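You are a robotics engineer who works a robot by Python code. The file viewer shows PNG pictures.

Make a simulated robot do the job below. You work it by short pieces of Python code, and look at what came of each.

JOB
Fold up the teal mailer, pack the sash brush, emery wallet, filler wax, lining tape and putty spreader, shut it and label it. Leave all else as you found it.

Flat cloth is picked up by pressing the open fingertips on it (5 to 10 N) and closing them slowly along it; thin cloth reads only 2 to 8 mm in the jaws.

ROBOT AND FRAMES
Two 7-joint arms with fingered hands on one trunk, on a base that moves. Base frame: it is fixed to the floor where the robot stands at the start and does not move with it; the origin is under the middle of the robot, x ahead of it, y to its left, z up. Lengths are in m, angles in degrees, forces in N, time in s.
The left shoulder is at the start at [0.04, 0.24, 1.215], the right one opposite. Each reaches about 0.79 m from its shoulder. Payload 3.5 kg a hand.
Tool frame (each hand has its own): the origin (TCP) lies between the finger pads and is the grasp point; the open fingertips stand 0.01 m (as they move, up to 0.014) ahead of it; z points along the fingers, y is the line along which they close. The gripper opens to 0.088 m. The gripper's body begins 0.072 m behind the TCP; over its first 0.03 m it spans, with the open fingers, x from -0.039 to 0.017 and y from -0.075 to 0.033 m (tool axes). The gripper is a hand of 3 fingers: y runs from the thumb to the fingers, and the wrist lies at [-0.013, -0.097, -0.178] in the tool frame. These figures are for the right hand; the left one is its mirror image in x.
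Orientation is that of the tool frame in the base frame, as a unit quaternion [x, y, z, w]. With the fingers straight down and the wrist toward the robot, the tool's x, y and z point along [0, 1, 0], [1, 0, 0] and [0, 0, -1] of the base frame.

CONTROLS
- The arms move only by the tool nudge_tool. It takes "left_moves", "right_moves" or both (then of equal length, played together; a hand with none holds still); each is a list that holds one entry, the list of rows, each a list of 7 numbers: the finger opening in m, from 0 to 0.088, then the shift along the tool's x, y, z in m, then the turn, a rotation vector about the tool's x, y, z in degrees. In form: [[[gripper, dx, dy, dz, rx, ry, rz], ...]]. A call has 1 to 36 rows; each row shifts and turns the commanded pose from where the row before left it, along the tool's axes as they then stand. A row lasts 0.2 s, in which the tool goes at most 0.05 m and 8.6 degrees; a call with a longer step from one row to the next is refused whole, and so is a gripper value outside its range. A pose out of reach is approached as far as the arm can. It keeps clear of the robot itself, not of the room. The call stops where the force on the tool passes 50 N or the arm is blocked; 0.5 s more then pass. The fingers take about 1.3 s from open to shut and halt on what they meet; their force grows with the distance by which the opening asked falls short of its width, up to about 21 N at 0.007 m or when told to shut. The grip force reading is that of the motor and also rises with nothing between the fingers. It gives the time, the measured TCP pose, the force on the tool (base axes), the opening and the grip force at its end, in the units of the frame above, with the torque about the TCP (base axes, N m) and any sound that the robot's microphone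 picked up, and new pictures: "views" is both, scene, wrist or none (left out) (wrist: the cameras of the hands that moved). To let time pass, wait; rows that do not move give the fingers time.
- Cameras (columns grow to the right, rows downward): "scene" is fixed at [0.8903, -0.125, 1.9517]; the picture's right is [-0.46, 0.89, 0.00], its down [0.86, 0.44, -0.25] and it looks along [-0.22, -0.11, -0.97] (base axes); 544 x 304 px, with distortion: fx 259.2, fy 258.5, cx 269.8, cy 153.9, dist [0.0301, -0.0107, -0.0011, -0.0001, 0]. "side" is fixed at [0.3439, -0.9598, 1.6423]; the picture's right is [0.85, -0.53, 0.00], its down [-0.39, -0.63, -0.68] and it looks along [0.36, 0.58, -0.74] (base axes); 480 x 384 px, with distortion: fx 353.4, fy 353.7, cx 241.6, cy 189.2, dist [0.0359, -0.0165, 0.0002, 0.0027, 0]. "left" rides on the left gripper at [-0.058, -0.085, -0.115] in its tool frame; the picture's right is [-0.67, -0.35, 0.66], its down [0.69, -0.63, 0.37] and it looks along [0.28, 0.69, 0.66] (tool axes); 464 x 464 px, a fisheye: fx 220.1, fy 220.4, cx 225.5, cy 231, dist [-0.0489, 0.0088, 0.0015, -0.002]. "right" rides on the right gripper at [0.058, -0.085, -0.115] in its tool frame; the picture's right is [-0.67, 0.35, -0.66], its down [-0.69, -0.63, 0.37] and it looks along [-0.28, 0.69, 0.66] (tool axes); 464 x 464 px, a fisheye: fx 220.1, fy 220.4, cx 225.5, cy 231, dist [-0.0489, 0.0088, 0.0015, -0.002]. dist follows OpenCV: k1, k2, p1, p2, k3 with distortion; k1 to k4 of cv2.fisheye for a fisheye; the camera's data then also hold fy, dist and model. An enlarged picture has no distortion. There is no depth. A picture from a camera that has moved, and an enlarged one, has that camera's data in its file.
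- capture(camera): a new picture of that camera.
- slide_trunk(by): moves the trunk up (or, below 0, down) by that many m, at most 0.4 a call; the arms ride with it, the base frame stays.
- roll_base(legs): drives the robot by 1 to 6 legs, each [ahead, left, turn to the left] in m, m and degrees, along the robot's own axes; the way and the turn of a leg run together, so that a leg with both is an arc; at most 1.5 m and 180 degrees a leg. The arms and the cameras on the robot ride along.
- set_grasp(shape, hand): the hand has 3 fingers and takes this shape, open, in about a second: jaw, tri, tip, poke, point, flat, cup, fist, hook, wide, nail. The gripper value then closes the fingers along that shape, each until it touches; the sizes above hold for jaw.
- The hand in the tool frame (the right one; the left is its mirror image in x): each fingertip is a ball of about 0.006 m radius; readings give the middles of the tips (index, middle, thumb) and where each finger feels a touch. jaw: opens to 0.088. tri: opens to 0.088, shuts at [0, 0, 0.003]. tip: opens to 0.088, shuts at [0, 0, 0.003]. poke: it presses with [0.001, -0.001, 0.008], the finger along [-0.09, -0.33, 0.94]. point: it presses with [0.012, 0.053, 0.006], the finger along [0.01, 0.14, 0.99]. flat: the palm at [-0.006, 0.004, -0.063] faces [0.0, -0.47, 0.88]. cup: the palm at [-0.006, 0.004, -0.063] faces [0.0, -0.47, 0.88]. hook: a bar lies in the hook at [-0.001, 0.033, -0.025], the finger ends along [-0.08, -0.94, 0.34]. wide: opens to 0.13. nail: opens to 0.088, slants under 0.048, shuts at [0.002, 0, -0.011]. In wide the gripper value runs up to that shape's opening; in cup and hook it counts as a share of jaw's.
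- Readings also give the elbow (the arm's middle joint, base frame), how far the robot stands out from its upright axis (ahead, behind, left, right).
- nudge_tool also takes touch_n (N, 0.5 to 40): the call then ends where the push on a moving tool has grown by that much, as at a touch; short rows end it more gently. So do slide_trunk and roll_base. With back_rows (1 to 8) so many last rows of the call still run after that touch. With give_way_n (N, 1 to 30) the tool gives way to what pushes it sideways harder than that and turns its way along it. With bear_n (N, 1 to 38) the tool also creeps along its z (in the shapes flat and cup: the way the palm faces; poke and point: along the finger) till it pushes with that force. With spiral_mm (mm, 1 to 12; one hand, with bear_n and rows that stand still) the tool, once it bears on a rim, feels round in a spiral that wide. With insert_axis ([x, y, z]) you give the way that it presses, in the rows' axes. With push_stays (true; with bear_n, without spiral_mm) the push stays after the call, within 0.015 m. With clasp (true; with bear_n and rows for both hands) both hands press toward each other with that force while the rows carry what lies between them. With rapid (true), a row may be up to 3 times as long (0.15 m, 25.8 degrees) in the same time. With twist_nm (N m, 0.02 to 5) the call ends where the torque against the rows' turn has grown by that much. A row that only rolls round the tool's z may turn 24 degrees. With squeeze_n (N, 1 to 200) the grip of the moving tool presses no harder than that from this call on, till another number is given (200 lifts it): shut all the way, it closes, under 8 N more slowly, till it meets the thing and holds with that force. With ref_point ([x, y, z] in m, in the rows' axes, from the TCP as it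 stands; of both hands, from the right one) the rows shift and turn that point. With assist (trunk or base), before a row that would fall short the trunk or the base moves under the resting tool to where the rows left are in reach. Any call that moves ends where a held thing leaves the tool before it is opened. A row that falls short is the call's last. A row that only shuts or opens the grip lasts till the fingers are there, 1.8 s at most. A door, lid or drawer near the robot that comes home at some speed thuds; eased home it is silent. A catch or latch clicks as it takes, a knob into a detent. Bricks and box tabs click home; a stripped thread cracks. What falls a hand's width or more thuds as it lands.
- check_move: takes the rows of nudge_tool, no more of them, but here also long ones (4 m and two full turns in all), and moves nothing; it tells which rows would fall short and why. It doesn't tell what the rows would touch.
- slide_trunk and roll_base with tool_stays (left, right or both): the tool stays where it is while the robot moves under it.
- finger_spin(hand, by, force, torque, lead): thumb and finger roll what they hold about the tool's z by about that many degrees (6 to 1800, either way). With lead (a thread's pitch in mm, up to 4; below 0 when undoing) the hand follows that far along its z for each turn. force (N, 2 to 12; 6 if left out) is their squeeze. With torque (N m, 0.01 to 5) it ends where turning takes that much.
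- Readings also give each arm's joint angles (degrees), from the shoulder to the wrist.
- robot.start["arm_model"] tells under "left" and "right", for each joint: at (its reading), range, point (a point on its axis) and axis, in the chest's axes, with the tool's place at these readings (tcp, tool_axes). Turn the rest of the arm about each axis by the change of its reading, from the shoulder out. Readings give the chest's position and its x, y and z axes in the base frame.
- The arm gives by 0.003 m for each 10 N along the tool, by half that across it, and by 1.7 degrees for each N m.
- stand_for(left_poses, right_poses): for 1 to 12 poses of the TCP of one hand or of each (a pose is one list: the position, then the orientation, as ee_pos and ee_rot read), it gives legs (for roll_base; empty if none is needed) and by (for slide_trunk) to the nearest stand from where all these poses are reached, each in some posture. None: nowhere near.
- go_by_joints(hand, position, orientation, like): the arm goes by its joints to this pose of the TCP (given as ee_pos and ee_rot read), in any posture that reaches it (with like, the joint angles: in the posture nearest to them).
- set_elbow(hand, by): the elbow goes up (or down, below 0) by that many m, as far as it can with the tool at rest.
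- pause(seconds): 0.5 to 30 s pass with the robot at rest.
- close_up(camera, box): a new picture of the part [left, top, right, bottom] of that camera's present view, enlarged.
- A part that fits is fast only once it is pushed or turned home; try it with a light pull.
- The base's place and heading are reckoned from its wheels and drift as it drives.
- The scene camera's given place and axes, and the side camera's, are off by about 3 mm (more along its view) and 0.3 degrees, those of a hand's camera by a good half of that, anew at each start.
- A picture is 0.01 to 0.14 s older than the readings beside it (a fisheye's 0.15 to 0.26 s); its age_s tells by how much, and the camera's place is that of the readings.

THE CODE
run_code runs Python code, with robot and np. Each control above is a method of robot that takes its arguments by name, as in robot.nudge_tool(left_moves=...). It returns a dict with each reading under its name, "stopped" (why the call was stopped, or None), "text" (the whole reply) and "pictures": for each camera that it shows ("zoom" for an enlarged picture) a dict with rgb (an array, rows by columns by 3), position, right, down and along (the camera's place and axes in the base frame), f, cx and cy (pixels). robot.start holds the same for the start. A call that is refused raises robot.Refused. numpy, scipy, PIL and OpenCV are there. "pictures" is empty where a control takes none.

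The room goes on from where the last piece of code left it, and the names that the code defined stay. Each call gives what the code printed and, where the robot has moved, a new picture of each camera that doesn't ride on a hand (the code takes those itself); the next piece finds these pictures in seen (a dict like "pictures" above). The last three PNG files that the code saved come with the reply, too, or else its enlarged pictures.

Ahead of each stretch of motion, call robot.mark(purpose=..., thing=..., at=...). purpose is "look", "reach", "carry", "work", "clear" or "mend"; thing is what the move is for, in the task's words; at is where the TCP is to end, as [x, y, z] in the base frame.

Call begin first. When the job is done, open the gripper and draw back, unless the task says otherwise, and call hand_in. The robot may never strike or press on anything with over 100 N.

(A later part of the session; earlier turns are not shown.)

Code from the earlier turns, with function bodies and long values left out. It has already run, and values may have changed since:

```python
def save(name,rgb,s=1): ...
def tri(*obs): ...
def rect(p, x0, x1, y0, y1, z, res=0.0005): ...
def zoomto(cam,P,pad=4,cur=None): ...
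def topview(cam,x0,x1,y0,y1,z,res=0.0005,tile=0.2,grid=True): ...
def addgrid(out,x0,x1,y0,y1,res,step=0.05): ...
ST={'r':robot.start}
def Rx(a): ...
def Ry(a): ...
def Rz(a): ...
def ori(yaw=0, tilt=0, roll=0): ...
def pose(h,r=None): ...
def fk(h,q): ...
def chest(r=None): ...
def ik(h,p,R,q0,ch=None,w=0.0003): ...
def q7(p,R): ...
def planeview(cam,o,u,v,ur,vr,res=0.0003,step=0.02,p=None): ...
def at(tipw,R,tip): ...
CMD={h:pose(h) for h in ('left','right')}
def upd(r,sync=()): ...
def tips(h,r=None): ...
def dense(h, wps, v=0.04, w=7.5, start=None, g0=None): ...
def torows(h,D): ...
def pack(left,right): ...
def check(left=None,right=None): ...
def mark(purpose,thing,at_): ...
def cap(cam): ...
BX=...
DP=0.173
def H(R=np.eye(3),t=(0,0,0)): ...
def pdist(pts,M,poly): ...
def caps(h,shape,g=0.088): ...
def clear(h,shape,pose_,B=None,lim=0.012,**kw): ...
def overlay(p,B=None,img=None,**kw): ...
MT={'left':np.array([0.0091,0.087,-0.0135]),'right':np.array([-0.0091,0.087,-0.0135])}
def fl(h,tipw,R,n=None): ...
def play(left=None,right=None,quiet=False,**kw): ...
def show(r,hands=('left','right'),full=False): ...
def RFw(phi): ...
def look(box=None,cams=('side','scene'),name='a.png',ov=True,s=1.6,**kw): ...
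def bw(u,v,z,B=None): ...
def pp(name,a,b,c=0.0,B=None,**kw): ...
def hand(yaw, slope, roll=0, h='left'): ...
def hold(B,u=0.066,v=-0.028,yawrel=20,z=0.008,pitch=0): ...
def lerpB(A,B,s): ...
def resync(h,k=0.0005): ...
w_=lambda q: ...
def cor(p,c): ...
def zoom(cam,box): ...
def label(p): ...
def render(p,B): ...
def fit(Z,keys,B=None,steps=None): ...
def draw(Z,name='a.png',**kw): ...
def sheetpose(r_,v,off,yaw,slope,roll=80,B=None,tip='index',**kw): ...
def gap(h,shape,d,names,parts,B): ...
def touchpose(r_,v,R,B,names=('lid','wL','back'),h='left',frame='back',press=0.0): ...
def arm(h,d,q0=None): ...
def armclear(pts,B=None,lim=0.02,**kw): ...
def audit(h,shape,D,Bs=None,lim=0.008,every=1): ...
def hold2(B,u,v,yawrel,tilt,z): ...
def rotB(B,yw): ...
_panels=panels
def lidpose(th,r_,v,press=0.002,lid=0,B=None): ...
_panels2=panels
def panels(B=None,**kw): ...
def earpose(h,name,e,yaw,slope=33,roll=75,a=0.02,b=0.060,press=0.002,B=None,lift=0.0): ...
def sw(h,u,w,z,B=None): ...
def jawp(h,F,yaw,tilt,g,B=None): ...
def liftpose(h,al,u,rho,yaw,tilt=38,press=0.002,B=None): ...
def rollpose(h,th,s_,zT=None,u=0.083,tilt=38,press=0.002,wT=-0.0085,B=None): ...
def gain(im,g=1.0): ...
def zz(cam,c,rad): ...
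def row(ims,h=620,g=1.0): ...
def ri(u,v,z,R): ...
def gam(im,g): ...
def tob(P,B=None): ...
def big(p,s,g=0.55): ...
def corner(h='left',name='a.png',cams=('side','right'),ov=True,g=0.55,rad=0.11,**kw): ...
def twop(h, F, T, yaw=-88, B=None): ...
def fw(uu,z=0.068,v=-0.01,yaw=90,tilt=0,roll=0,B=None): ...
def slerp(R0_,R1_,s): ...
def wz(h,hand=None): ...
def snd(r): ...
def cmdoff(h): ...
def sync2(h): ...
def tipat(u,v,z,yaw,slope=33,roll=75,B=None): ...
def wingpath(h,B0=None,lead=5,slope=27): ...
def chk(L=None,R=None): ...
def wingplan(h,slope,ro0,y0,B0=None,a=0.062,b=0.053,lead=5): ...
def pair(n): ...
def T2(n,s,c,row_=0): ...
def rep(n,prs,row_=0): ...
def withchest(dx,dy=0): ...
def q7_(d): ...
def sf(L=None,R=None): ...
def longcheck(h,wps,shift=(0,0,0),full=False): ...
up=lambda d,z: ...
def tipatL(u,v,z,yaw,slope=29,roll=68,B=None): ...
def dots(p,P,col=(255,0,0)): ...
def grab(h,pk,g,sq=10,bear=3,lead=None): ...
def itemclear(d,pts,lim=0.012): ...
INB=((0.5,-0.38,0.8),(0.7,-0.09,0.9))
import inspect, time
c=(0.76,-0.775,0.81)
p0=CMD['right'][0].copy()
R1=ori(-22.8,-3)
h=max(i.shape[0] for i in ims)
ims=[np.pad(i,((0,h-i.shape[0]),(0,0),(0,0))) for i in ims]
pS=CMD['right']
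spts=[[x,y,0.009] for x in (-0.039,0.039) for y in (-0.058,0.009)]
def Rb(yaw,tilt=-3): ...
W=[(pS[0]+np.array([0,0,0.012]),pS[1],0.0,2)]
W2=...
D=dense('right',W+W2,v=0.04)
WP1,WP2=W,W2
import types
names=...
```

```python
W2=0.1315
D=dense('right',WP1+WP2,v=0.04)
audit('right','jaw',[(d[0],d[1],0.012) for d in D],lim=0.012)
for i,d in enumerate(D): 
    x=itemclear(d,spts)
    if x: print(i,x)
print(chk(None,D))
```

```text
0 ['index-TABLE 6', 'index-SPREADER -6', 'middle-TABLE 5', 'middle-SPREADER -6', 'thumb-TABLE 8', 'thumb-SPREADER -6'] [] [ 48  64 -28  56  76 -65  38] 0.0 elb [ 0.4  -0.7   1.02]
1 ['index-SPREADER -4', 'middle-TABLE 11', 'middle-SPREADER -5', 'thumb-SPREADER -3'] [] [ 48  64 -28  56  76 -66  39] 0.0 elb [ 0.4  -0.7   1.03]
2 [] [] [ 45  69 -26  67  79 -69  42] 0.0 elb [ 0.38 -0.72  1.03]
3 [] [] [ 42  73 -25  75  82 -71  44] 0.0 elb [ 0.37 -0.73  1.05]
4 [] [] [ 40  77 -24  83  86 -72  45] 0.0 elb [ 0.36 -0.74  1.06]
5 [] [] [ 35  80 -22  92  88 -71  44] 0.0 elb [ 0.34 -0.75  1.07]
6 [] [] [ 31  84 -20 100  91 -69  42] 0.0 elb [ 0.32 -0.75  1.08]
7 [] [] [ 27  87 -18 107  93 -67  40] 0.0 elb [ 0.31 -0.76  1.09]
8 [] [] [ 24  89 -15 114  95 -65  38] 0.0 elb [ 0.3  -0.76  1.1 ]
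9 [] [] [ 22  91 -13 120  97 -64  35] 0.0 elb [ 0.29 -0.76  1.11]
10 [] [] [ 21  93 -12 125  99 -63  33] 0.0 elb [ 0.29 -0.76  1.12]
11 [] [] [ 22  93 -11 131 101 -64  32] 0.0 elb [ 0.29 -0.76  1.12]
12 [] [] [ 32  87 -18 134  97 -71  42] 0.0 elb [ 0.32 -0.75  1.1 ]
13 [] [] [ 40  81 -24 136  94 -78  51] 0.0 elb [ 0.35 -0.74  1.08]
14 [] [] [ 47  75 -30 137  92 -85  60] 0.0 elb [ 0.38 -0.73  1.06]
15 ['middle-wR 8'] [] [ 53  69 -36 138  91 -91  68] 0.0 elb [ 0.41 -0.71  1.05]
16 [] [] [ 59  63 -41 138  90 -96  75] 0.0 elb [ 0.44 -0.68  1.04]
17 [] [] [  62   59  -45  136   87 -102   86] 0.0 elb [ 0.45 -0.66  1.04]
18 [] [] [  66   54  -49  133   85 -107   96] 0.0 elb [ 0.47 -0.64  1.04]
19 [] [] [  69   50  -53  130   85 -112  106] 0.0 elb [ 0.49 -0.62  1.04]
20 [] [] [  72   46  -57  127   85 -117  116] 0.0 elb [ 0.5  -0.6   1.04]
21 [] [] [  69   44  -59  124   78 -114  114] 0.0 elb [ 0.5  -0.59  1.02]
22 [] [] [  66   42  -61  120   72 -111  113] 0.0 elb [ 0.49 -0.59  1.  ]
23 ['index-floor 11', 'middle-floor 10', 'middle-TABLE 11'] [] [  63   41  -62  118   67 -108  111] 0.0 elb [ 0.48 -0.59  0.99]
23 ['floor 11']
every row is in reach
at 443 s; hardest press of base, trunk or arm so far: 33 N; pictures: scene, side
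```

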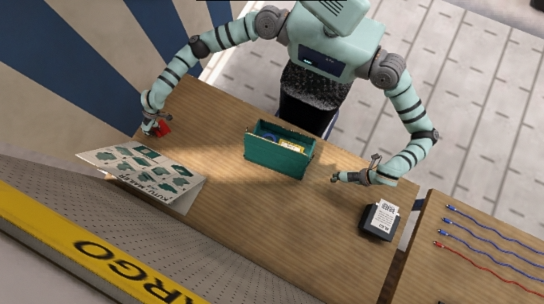

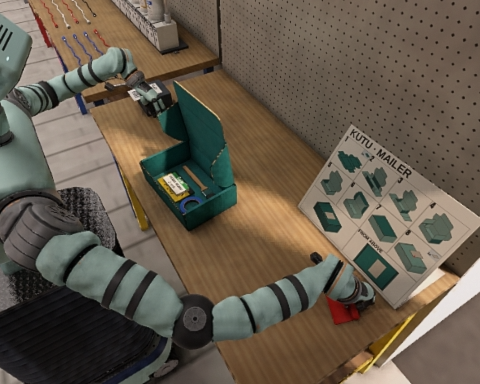

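```python
mark('carry','putty spreader',bw(0.105,-0.062,0.02))
D=dense('right',[(pS[0]+np.array([0,0,0.016]),pS[1],0.0,2),(np.array([0.75,-0.75,0.86]),ori(-17,-3),0.0)],v=0.03)
r=play(right=D)
c=pose('right')[0]
ims=[]
for cam in ('side','scene','right'):
    p=zz(cam,c,0.07); q=big(p,1.3); ims.append(q['rgb'])
h=max(i.shape[0] for i in ims); ims=[np.pad(i,((0,h-i.shape[0]),(0,0),(0,0))) for i in ims]
save('a.png',np.hstack(ims))
```

```text
t 444.6 stopped: None
  right [ 0.7497 -0.7484  0.8599] err [-0.0003  0.0016 -0.0001] 0.4 F [2.0, 0.0, 0.6] T [0.01, 0.0, -0.02] gap 0.0103 gf 9.6 q [ 43  71 -25  72  81 -70  44]
  + right_touch : [[0.0046, 0.01, 0.0051], [-0.0096, 0.0088, 0.0044], [0.0003, -0.0065, 0.0027]]
  + hardest press of base, trunk or arm so far : 33 N
at 445 s; hardest press of base, trunk or arm so far: 33 N; pictures: scene, side, a.png
```

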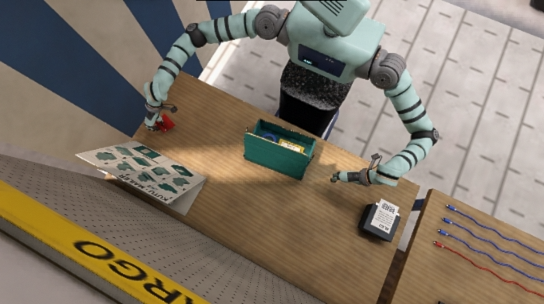

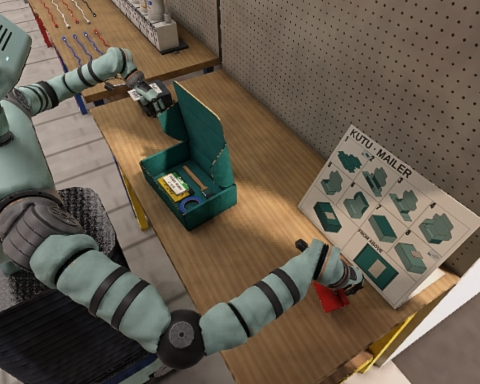

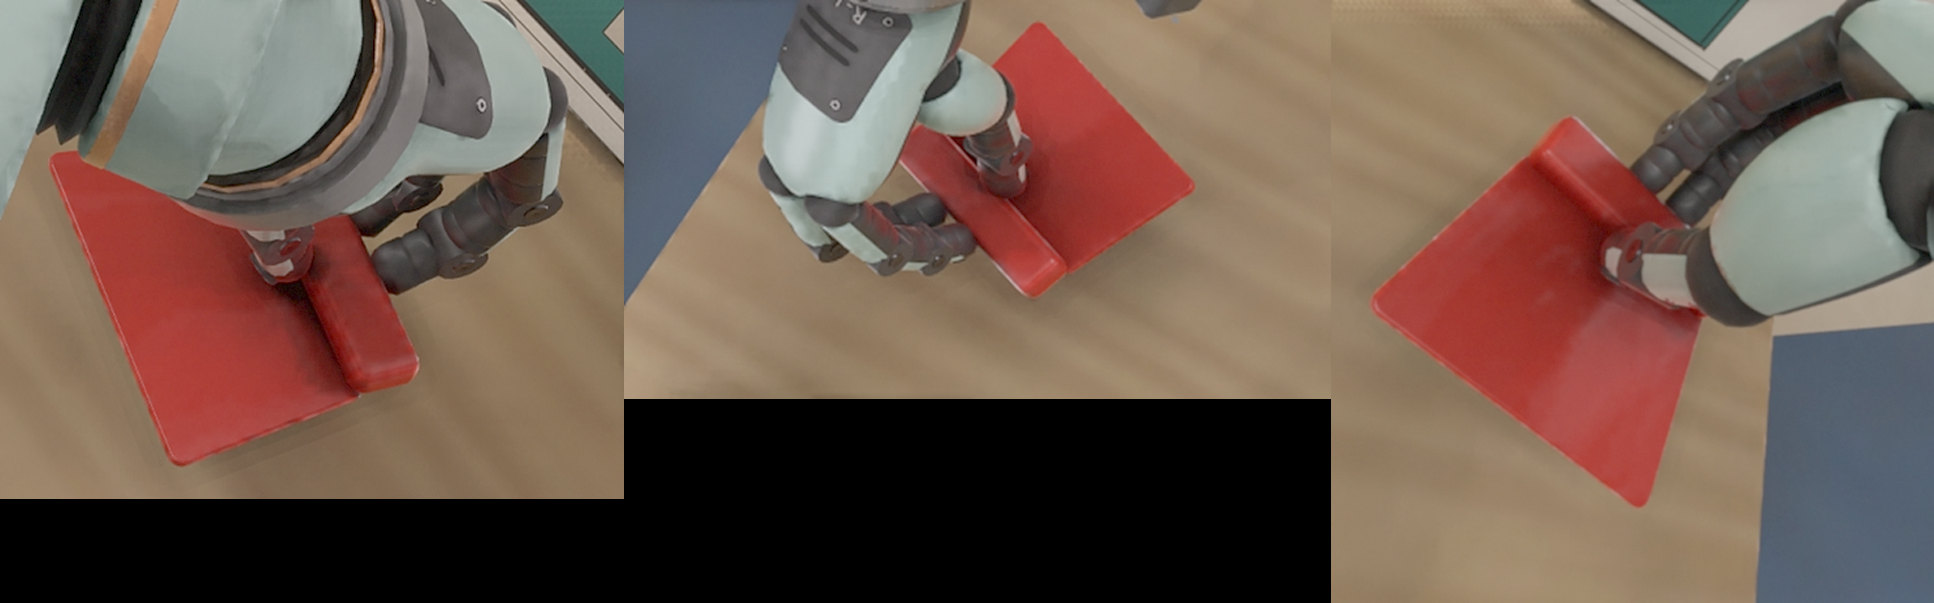

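```python
WP2=[(np.array([0.70,-0.68,0.90]),ori(-2,-3),0.0),(bw(0.02,-0.28,0.125),ori(37,-3),0.0),(bw(0.026,-0.115,0.125),ori(37,-3),0.0),(bw(0.075,-0.062,0.11),ori(14,-2),0.0),(bw(0.10,-0.062,0.07),ori(5.6,0),0.0),(bw(0.105,-0.062,0.04),ori(5.6,0),0.0)]
D=dense('right',WP2,v=0.04)
for i,d in enumerate(D): 
    x=itemclear(d,spts)+clear('right','jaw',(d[0],d[1],0.012),lim=0.012)
    if x: print(i,x)
ok=chk(None,D); print(ok)
if ok.startswith('every'):
    r=play(right=D)
    Z=look(INB,cams=('side','right'),name='a.png',ov=False,s=1.4)
```

```text
every row is in reach
t 449.8 stopped: None
  right [ 0.6263 -0.2852  0.8438] err [ 0.0002  0.0017 -0.0007] 0.2 F [0.1, -0.7, 0.6] T [0.01, -0.02, -0.04] gap 0.01 gf 10.6 q [  65   42  -63  121   67 -110  115]
  + right_touch : [[0.0049, 0.0089, 0.0035], [-0.0092, 0.0092, 0.0033], [0.0009, -0.0067, 0.003]]
  + hardest press of base, trunk or arm so far : 33 N
at 450 s; hardest press of base, trunk or arm so far: 33 N; pictures: scene, side, a.png
```

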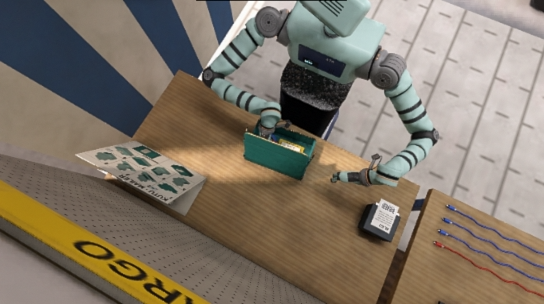

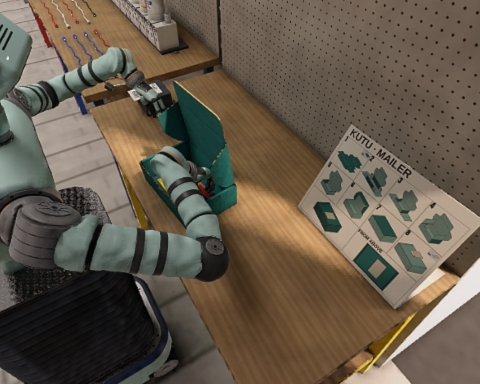

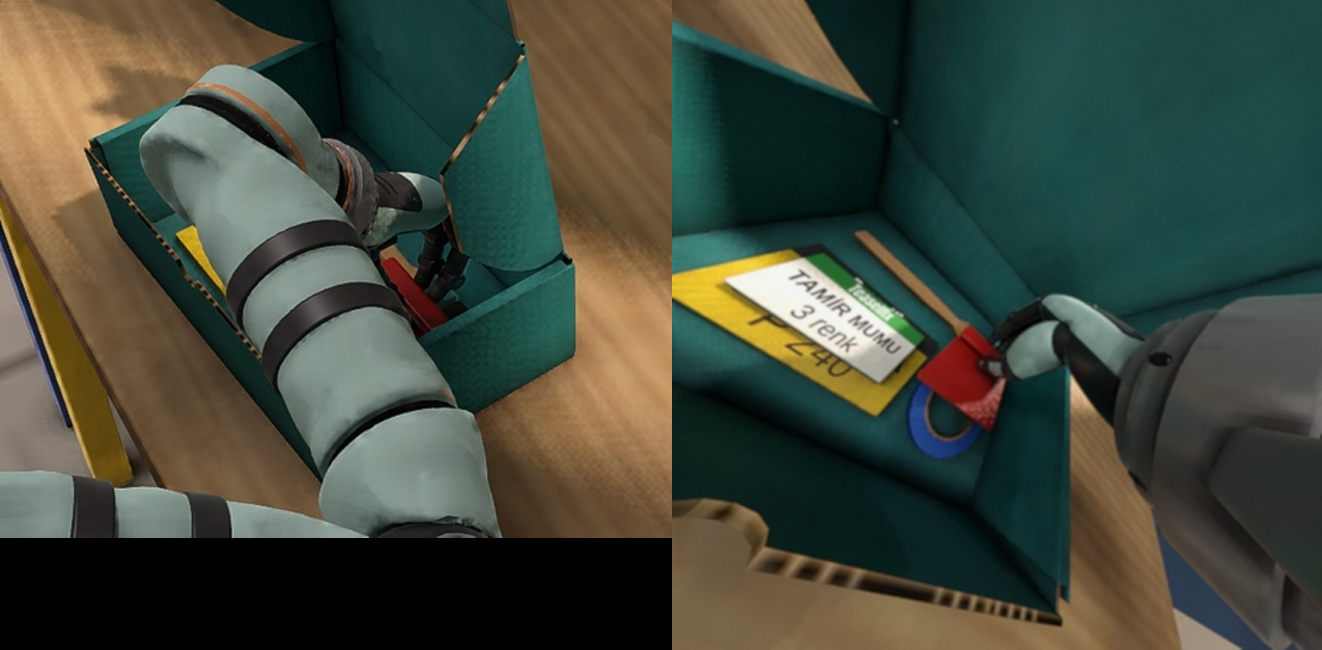

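```python
D=dense('right',[(bw(0.103,-0.064,0.024),None,0.0),(bw(0.103,-0.064,0.010),None,0.0)],v=0.005)
r=play(right=D,touch_n=2); print(tob(pose('right')[0]))
Z=look(INB,cams=('side','right'),name='a.png',ov=False,s=1.4)
p=zz('right',pose('right')[0],0.06); save('b.png',big(p,1.5)['rgb'])
```

```text
t 451.5 stopped: stopped in row 6 (right hand): the force on the tool changed by as much as was asked; the commanded pose now lies on the row's line, as far along as the tool got
  right [ 0.6248 -0.2887  0.8284] err [0.0004 0.0003 0.0139] 0.1 F [0.2, 0.1, 1.2] T [0.02, 0.05, -0.02] gap 0.0097 gf 9.7 q [  64   42  -64  120   64 -108  114]
  + right_touch : [[0.0056, 0.0092, 0.0024], [-0.0084, 0.0093, 0.0046], [0.0011, -0.0081, 0.0046]]
  + hardest press of base, trunk or arm so far : 33 N
[ 0.1035 -0.0637  0.0239]
at 452 s; hardest press of base, trunk or arm so far: 33 N; pictures: scene, side, a.png, b.png
```

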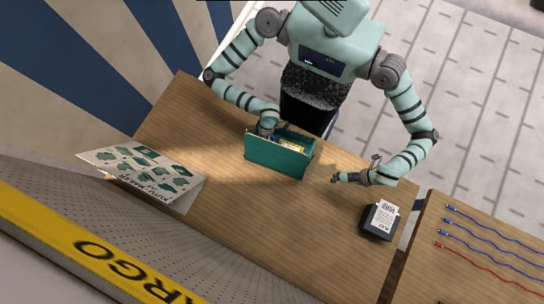

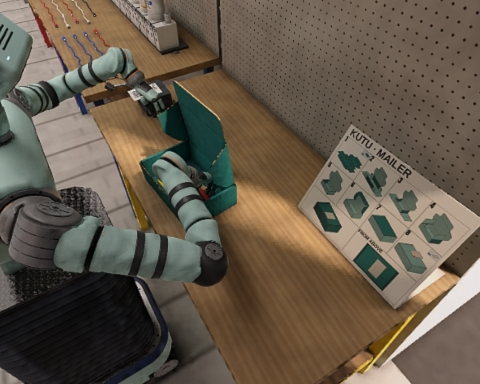

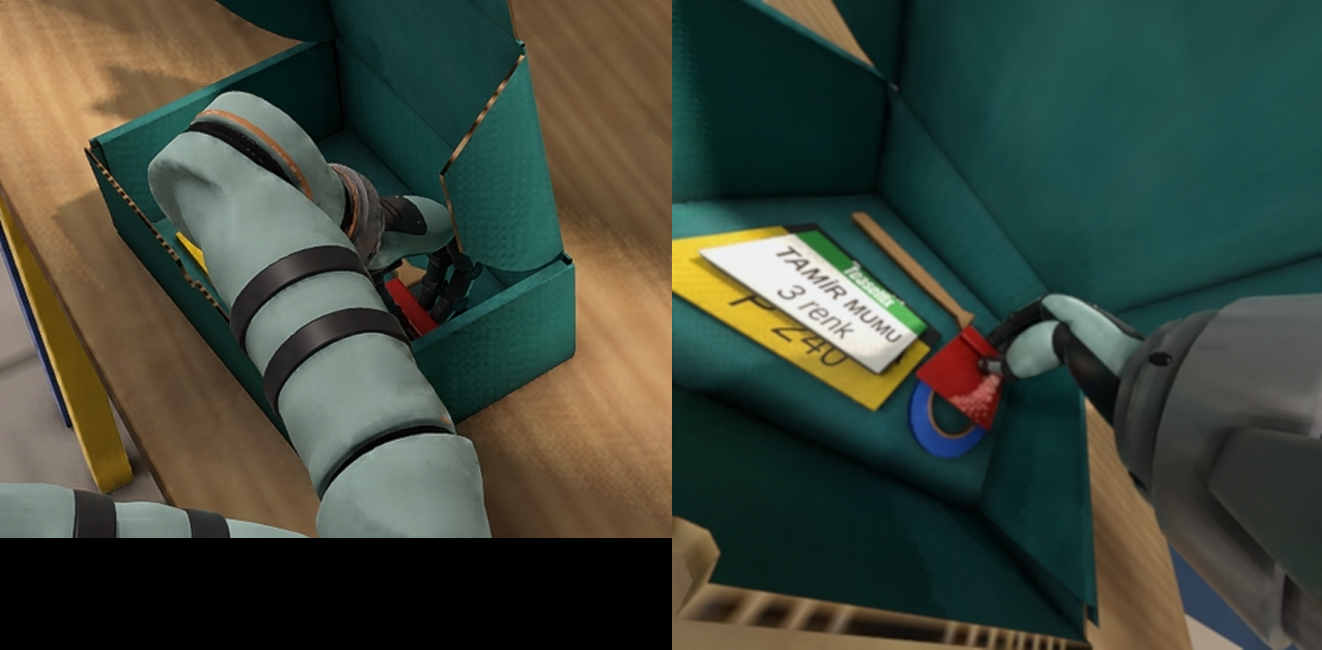

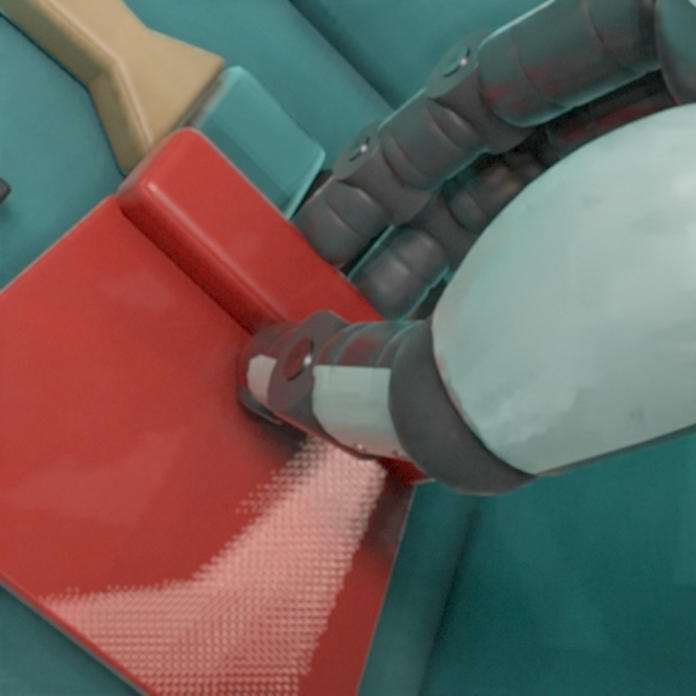

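```python
pz=robot.close_up(camera='side',box=[335,205,455,305])['pictures']['zoom']; save('a.png',big(pz,2.0,0.9)['rgb'])
def Bst(th,ph,**kw): return dict(BX,lid=180-th-BX['back'],tuck=ph,**kw)
def pinchpose(th,ph,tilt,g,rr=0.05,v=0.0):
    B=Bst(th,ph); R=ori(BX['yaw'],tilt); return (pp('tuck',rr,v,0,B)-R@np.array([0,0,0.003]),R,g)
def pushpose(th,ph,tilt,g=0.088,rr=0.05,v=0.0,off=0.0):
    B=Bst(th,ph); R=ori(BX['yaw'],tilt); return (pp('tuck',rr,v,-0.0075-off,B)-R@np.array([-0.002,g/2+0.006,0.003]),R,g)
TH0=180-BX['back']-BX['lid']; print(TH0)
ST_=[(TH0,0,30,0.03),(TH0,20,52,0.003),(TH0,45,65,0.003),(TH0,85,80,0.003)]
P1=[pinchpose(*s) for s in ST_]
P2=[pushpose(TH0,88,55),pushpose(65,98,48),pushpose(45,103,45),pushpose(26,105,45),pushpose(21,104,45)]
Bs=[Bst(s[0],s[1]) for s in ST_]+[Bst(TH0,88),Bst(65,98),Bst(45,103),Bst(26,105),Bst(21,104)]
pre=[(bw(0.07,-0.04,0.12),ori(5.6,10),0.03),(bw(0.05,-0.02,0.3),ori(5.6,25),0.03)]
audit('right','jaw',pre+P1+P2,[BX,BX]+Bs,lim=0.015)
for d in P1+P2: print(d[0].round(3),tob(d[0]).round(3))
print(longcheck('right',pre+P1+P2))
```

```text
82.0
0 [] [] [  75   42  -65  135   78 -130  138] 0.0 elb [ 0.52 -0.57  1.04]
1 [] [] [ 113   48  -65  140  107 -137  157] 0.0 elb [ 0.52 -0.54  1.24]
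2 ['index-tuck 12', 'middle-tuck 12', 'thumb-tuck 13'] [] [ 105   44  -66  124   80 -123  134] 0.0 elb [ 0.53 -0.53  1.19]
3 ['index-tuck -1', 'middle-tuck -0', 'thumb-tuck 0'] [] [  98   39  -74  134   60 -142  150] 0.0 elb [ 0.54 -0.52  1.15]
4 ['index-tuck 0', 'middle-tuck 0', 'thumb-tuck 0'] [] [  92   36  -82  136   45 -155  156] 0.0 elb [ 0.54 -0.52  1.1 ]
5 ['index-tuck 1', 'middle-tuck 0', 'thumb-tuck -1'] [] [  86   32  -96  130   24 -162  164] 0.0 elb [ 0.54 -0.51  1.06]
6 ['index-tuck 1', 'middle-tuck 1'] [] [  75   29  -79  139   44 -162  152] 0.0 elb [ 0.52 -0.51  1.01]
7 ['index-tuck 1', 'middle-tuck 0'] [] [  4  -8 -55 142 -36 -78  45] 0.0 elb [ 0.21 -0.4   0.82]
8 ['index-tuck 1', 'middle-tuck 0'] [] [ -4   0 -61 142 -43 -76  54] 0.0 elb [ 0.16 -0.44  0.81]
9 ['index-tuck 1', 'middle-tuck 0'] [] [ -8   9 -62 136 -53 -70  68] 0.0 elb [ 0.14 -0.48  0.82]
10 ['index-front 8', 'index-tuck 1', 'middle-front 7', 'middle-tuck 0'] [] [ -8  10 -62 134 -55 -69  72] 0.0 elb [ 0.14 -0.49  0.82]
[ 0.658 -0.221  1.104] [ 0.143 -0.     0.3  ]
[ 0.641 -0.223  1.098] [ 0.126 -0.     0.294]
[ 0.624 -0.225  1.084] [ 0.109 -0.     0.279]
[ 0.614 -0.226  1.05 ] [ 0.099 -0.     0.246]
[ 0.585 -0.227  1.015] [0.07  0.002 0.211]
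[ 0.537 -0.231  0.982] [0.022 0.002 0.178]
[ 0.501 -0.235  0.933] [-0.015  0.002  0.128]
[ 0.485 -0.236  0.878] [-0.031  0.002  0.074]
[ 0.482 -0.237  0.864] [-0.034  0.002  0.059]
right hand would fall short: row 10, 11 (row 10: the arm would meet the robot's body; short by 0.057 m and 0.0 degrees; another posture of the arm reaches the last pose; with assist the robot looks for a place from which the rows are in reach)
at 452 s; hardest press of base, trunk or arm so far: 33 N; pictures: scene, side, a.png
```

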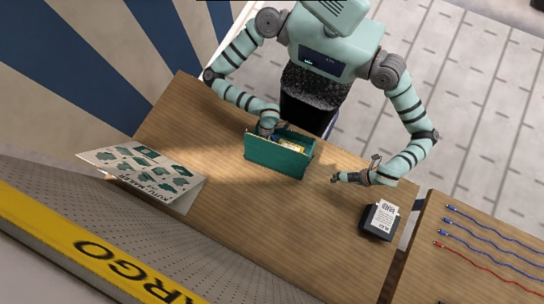

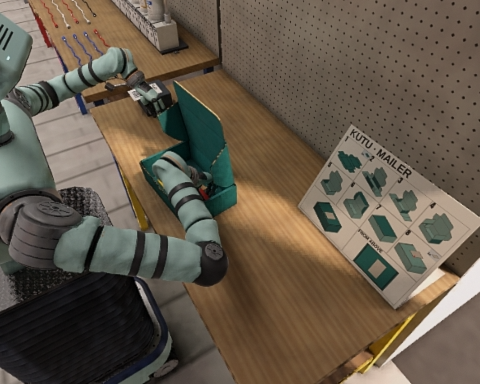

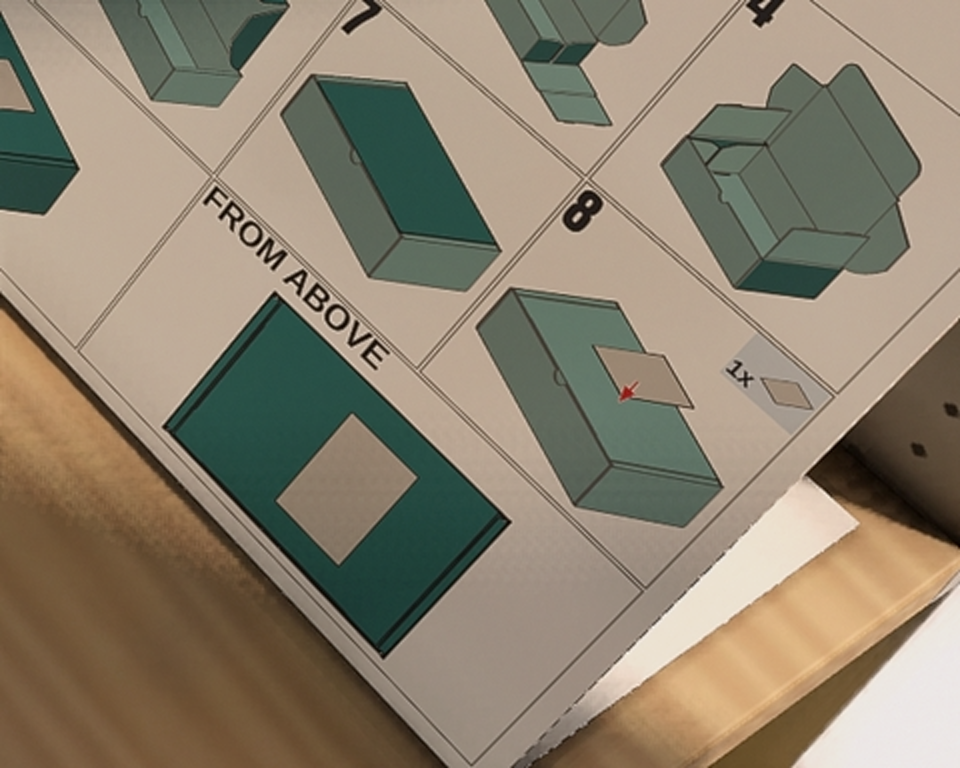

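```python
def pinchpose(th,ph,tilt,g,sl=45,rr=0.05,v=0.0):
    B=Bst(th,ph); R=ori(BX['yaw'],tilt,sl); return (pp('tuck',rr,v,0,B)-R@np.array([0,0,0.003]),R,g)
def ftips(g): return np.array([[0.005,g/2+0.0055,0.003],[-0.009,g/2+0.006,0.003]])
def pushpose(th,ph,R,g=0.088,rr=0.05,v=0.0,off=0.0):
    B=Bst(th,ph); n=panels(B)['tuck'][0][:3,2]; T=ftips(g)@R.T; dn=T@n
    return (pp('tuck',rr,v,-0.0075-off,B)-T.mean(0)-n*(dn.max()-dn.mean()),R,g)
Y=BX['yaw']
for sl in (35,50,65):
    P1=[pinchpose(*s,sl=sl) for s in ST_]
    R2=ori(Y,45,sl)
    P2=[pushpose(TH0,88,ori(Y,60,sl)),pushpose(65,98,ori(Y,55,sl)),pushpose(45,103,ori(Y,55,sl)),pushpose(26,105,ori(Y,60,sl)),pushpose(21,104,ori(Y,60,sl))]
    pre=[(bw(0.07,-0.05,0.12),ori(5.6,10,sl*0.4),0.03),(bw(0.05,-0.03,0.3),ori(5.6,25,sl),0.03)]
    print('slant',sl); audit('right','jaw',pre+P1+P2,[BX,BX]+Bs,lim=0.015)
    print(longcheck('right',pre+P1+P2))
```

```text
slant 35
0 [] [] [  62   49  -54  139   63 -108  123] 0.0 elb [ 0.47 -0.63  1.01]
1 [] [] [  59    5   -3  142  103 -162  121] 0.008 elb [ 0.48 -0.44  0.93]
2 ['index-tuck 11', 'middle-tuck 14', 'thumb-tuck 13'] [] [  55   11  -12  129   55 -108   82] 0.0 elb [ 0.47 -0.47  0.92]
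3 ['index-tuck -2', 'middle-tuck 2', 'thumb-tuck 0'] [] [ 42  17 -22 137  27 -74  66] 0.0 elb [ 0.42 -0.51  0.88]
4 ['index-tuck -0', 'middle-tuck 1', 'thumb-tuck 0'] [] [ 32  19 -27 138   7 -50  59] 0.0 elb [ 0.37 -0.53  0.85]
5 ['index-tuck 1', 'middle-tuck -1', 'thumb-tuck -1'] [] [ 19  15 -28 131 -15 -15  45] 0.0 elb [ 0.3  -0.52  0.82]
6 ['index-tuck 6', 'middle-tuck 1'] [] [ 16  16 -31 140   2 -43  51] 0.0 elb [ 0.29 -0.53  0.82]
7 ['index-tuck 9', 'middle-tuck 1'] [] [-18 -21 -24 142  54 -48 -26] 0.005 elb [ 0.12 -0.34  0.85]
8 ['index-tuck 9', 'middle-tuck 0'] [] [-28 -11 -28 142  58 -37 -35] 0.0 elb [ 0.07 -0.39  0.86]
9 ['index-tuck 9', 'middle-tuck 0'] [] [-34 -14 -23 130  98 -41 -77] 0.0 elb [ 0.05 -0.37  0.88]
10 ['index-front 9', 'index-tuck 9', 'middle-front 6', 'middle-tuck 1', 'thumb-TABLE 2'] [] [-34 -14 -22 127 103 -42 -82] 0.0 elb [ 0.05 -0.37  0.88]
right hand would fall short: row 2, 8, 9 (row 2: the arm would meet the robot's body; short by 0.1 m and 14.0 degrees; another posture of the arm reaches the last pose; with assist the robot looks for a place from which the rows are in reach)
slant 50
0 [] [] [ 58  52 -51 140  58 -98 119] 0.0 elb [ 0.46 -0.64  1.  ]
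1 [] [] [  47   15    0  142   84 -113   93] 0.007 elb [ 0.44 -0.5   0.89]
2 ['palm-tuck 3', 'index-tuck 11', 'middle-tuck 14', 'thumb-tuck 12'] [] [ 48   8  -6 128  59 -92  71] 0.0 elb [ 0.44 -0.47  0.89]
3 ['palm-tuck 3', 'index-tuck -2', 'middle-tuck 3', 'thumb-tuck -0'] [] [ 35   9 -11 132  47 -60  43] 0.0 elb [ 0.38 -0.48  0.85]
4 ['palm-tuck 3', 'index-tuck -1', 'middle-tuck 2', 'thumb-tuck 0'] [] [ 27  14 -16 132  42 -36  26] 0.0 elb [ 0.35 -0.51  0.84]
5 ['palm-tuck 5', 'index-tuck 1', 'middle-tuck -1', 'thumb-tuck -0'] [] [ 24  26 -27 126  30  -1  13] 0.0 elb [ 0.33 -0.57  0.85]
6 ['index-tuck 7', 'middle-tuck 1'] [] [ 16  19 -23 135  34 -28  29] 0.0 elb [ 0.29 -0.54  0.82]
7 ['index-tuck 11', 'middle-tuck 0'] [] [  4  19 -27 141  31 -28  28] 0.0 elb [ 0.22 -0.55  0.82]
8 ['index-tuck 12', 'middle-tuck 0'] [] [ -5  25 -33 139  25 -11  20] 0.0 elb [ 0.17 -0.58  0.84]
9 ['index-tuck 11', 'middle-tuck 0'] [] [ -6  30 -39 127  15  13  13] 0.0 elb [ 0.16 -0.6   0.85]
10 ['index-front 10', 'index-tuck 11', 'middle-front 6', 'middle-tuck 1', 'thumb-TABLE 2'] [] [ -6  30 -40 124  14  17  12] 0.0 elb [ 0.16 -0.6   0.85]
right hand would fall short: row 2 (row 2: joint 4 at its end (1 is at the shoulder); short by 0.108 m and 20.0 degrees; another posture of the arm reaches the last pose; with assist the robot looks for a place from which the rows are in reach)
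slant 65
0 [] [] [ 53  54 -48 140  54 -88 115] 0.0 elb [ 0.44 -0.66  0.99]
1 [] [] [ 36  16   0 142  77 -86  80] 0.003 elb [ 0.39 -0.52  0.86]
2 ['palm-tuck -12', 'index-tuck 9', 'middle-tuck 9', 'thumb-tuck 12'] [] [ 42   9  -3 124  67 -74  62] 0.0 elb [ 0.42 -0.48  0.87]
3 ['palm-tuck -13', 'index-tuck -2', 'middle-tuck 3', 'thumb-tuck -0'] [] [ 33   7  -5 125  71 -53  26] 0.0 elb [ 0.38 -0.48  0.84]
4 ['palm-tuck -12', 'wrist-wR 12', 'index-tuck -1', 'middle-tuck 2', 'thumb-tuck 0'] [] [ 27   4  -6 124  86 -45  -5] 0.0 elb [ 0.34 -0.47  0.83]
5 ['palm-tuck -13', 'flange-wR 2', 'wrist-wR 3', 'index-tuck 1', 'middle-tuck -2', 'thumb-tuck -0'] ['arm-front 20', 'arm-sR 18'] [ 21  -6  -1 117 112 -57 -42] 0.0 elb [ 0.31 -0.42  0.82]
6 ['palm-tuck 1', 'index-tuck 4', 'middle-tuck -0'] [] [ 12  -7  -4 127  92 -58 -13] 0.0 elb [ 0.26 -0.42  0.81]
7 ['palm-tuck 13', 'index-tuck 13', 'middle-tuck 0'] [] [ -1  -7  -9 133  92 -58 -14] 0.0 elb [ 0.19 -0.42  0.81]
8 ['index-tuck 14', 'middle-tuck 0'] [] [-13  -8 -10 130 105 -61 -31] 0.0 elb [ 0.13 -0.42  0.83]
9 ['flange-TABLE 3', 'wrist-TABLE -5', 'index-tuck 13', 'middle-tuck 1'] ['arm-TABLE 1'] [-17 -10  -7 119 121 -71 -51] 0.0 elb [ 0.12 -0.41  0.83]
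10 ['flange-TABLE -10', 'wrist-TABLE -13', 'index-front 11', 'index-tuck 13', 'middle-front 5', 'middle-tuck 1', 'thumb-TABLE 2'] ['arm-TABLE 1'] [-17 -10  -7 116 123 -72 -53] 0.0 elb [ 0.11 -0.41  0.83]
every row is in reach
at 452 s; hardest press of base, trunk or arm so far: 33 N; pictures: scene, side
```

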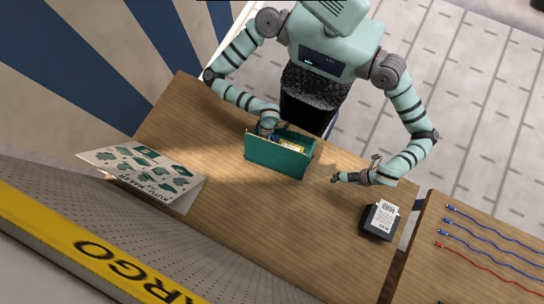

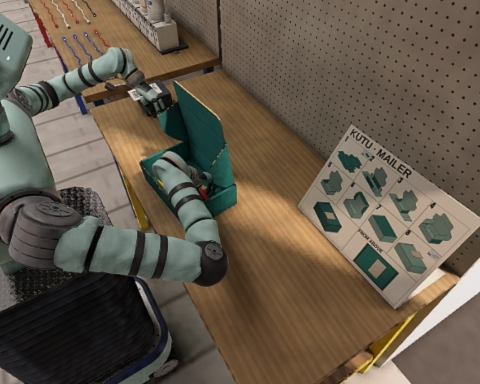

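```python
print(robot.start['chest position'],robot.start['chest axes']); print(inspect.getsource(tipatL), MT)
def chs(x,y,hd,tz):
    c0=np.array(robot.start['chest position']); C0=np.array(robot.start['chest axes']).T
    return np.array([x,y,tz])+Rz(hd)@c0, Rz(hd)@C0
def evalpath(h,D,ch,q0):
    q=q0; out=[]
    for d in D:
        q,e,ea,pts=ik(h,d[0],d[1],q,ch=ch); w=ch[1].T@(pts[5]-ch[0]); out.append((q.round(0).astype(int),round(e,3),pts[3].round(2),w.round(2)))
    return out
sl=35
P1=[pinchpose(*s,sl=sl) for s in ST_]
P2=[pushpose(TH0,88,ori(Y,55,sl)),pushpose(65,98,ori(Y,45,sl)),pushpose(45,103,ori(Y,42,sl)),pushpose(26,105,ori(Y,42,sl)),pushpose(21,104,ori(Y,42,sl))]
pre=[(bw(0.07,-0.05,0.12),ori(5.6,0,5),0.03),(bw(0.06,-0.04,0.22),ori(5.6,10,20),0.03),(bw(0.07,-0.02,0.32),ori(5.6,25,sl),0.03)]
LB_=[tipatL(0.184,0.02,0.05,-100,30,75),tipatL(0.184,0.02,0.05,-95,25,75)]
for st in [(0.152,-0.223,0.4,0.0),(0.152,-0.223,0.4,0.06),(0.10,-0.2,-15,0.0)]:
    ch=chs(*st); print('stand',st)
    for o in evalpath('right',pre+P1+P2,ch,ST['r']['right_joint angles']): print('  R',o)
    for o in evalpath('left',LB_,ch,ST['r']['left_joint angles']): print('  L',o)
for d in LB_: print(clear('left','flat',d,BX,lim=0.02))
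```

```text
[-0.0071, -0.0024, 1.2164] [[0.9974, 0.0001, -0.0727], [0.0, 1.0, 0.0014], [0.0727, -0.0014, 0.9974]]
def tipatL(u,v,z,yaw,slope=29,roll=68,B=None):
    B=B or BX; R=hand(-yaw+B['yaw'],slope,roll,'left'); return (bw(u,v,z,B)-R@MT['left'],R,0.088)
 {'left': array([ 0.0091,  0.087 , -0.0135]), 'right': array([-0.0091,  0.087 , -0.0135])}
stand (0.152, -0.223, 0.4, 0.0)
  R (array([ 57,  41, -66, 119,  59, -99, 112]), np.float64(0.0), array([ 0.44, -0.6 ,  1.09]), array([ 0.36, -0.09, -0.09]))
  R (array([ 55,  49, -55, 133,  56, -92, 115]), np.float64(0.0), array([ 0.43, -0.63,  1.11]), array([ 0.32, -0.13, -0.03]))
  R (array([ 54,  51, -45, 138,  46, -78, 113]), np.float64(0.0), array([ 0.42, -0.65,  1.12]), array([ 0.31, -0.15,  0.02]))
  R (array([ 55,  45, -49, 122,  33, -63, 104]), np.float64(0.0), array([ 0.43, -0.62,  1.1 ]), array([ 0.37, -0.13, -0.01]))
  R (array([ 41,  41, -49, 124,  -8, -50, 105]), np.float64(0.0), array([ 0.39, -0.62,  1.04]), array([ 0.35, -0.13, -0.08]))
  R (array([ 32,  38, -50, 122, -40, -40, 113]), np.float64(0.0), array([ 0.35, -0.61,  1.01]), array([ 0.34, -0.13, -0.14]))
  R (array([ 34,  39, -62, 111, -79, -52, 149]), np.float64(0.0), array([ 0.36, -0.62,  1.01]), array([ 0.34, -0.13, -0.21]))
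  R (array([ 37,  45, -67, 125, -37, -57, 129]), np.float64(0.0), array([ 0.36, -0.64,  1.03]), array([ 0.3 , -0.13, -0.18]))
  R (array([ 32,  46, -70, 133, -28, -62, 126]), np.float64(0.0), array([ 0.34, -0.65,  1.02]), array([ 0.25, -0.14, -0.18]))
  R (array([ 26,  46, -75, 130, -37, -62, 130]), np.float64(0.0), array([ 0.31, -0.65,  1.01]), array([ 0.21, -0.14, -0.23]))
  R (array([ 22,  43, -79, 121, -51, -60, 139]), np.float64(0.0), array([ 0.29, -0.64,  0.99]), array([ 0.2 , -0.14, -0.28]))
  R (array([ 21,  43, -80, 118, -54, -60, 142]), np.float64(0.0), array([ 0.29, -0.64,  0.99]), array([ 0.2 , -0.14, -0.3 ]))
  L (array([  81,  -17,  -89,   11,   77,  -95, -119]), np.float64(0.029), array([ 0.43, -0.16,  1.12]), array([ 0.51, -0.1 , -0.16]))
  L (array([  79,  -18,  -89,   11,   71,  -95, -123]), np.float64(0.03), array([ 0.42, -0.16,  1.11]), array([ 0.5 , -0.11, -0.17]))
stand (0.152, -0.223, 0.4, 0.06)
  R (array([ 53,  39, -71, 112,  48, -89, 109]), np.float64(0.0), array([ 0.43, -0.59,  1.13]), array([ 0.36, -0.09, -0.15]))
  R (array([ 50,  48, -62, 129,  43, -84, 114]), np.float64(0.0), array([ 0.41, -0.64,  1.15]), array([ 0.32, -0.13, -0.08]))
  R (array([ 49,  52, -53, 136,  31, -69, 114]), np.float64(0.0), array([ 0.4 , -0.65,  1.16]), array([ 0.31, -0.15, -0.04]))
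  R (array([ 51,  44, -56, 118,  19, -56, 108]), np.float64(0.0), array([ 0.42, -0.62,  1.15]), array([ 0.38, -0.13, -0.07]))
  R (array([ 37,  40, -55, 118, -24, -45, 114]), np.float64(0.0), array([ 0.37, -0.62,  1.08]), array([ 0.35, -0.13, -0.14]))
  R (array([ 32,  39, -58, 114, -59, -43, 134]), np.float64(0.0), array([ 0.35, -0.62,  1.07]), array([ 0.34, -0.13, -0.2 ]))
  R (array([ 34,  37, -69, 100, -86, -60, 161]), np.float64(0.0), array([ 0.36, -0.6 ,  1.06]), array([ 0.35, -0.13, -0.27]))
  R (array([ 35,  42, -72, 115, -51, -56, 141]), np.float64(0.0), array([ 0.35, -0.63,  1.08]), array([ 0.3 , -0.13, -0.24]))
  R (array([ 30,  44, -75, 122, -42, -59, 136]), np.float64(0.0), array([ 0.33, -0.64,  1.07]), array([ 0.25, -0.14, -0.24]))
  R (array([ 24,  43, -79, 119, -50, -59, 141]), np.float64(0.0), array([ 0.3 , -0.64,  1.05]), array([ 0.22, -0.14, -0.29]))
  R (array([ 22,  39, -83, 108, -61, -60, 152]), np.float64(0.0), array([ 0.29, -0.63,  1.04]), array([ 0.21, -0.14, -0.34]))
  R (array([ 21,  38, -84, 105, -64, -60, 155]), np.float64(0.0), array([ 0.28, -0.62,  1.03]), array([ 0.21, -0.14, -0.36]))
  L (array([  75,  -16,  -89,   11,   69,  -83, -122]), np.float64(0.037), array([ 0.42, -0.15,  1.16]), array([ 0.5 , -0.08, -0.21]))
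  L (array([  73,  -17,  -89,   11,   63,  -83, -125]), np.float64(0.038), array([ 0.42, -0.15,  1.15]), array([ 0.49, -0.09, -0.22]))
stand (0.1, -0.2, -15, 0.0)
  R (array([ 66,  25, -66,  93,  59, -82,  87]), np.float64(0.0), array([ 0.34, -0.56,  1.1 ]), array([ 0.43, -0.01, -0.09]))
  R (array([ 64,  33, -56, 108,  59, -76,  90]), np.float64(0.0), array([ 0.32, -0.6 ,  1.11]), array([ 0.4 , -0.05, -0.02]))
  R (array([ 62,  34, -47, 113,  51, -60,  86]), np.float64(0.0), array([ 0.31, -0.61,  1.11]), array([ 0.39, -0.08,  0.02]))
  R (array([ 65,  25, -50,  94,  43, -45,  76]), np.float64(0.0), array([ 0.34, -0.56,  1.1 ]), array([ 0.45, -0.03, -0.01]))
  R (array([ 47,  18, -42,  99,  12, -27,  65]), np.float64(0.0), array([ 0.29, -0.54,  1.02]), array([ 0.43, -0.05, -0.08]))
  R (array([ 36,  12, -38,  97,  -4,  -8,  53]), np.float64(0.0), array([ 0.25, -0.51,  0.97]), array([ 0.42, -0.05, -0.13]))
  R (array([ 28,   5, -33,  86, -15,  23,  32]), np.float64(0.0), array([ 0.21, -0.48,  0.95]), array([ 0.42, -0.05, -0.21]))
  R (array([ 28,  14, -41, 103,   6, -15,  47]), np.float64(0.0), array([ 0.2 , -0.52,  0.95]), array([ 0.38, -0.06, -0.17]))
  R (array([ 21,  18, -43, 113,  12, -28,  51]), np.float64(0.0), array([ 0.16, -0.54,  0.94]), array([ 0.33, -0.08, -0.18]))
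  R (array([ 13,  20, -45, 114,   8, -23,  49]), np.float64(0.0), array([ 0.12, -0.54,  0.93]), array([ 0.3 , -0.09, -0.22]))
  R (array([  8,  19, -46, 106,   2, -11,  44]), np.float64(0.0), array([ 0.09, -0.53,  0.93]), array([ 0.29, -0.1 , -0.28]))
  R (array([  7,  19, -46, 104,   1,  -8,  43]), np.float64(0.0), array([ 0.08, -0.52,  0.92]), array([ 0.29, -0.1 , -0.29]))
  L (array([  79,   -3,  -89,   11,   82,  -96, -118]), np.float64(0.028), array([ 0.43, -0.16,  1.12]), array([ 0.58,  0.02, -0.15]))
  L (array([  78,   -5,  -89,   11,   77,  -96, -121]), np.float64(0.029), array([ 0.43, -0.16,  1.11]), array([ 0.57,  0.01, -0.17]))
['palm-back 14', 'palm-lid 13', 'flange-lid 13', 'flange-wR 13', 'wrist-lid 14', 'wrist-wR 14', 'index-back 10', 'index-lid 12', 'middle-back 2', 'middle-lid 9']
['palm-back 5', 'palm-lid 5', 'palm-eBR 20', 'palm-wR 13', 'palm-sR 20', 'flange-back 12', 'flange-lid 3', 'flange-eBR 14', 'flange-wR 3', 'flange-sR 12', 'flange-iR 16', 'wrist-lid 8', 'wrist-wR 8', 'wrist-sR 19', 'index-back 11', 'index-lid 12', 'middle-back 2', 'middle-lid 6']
at 452 s; hardest press of base, trunk or arm so far: 33 N; pictures: none, as the robot has not moved
```

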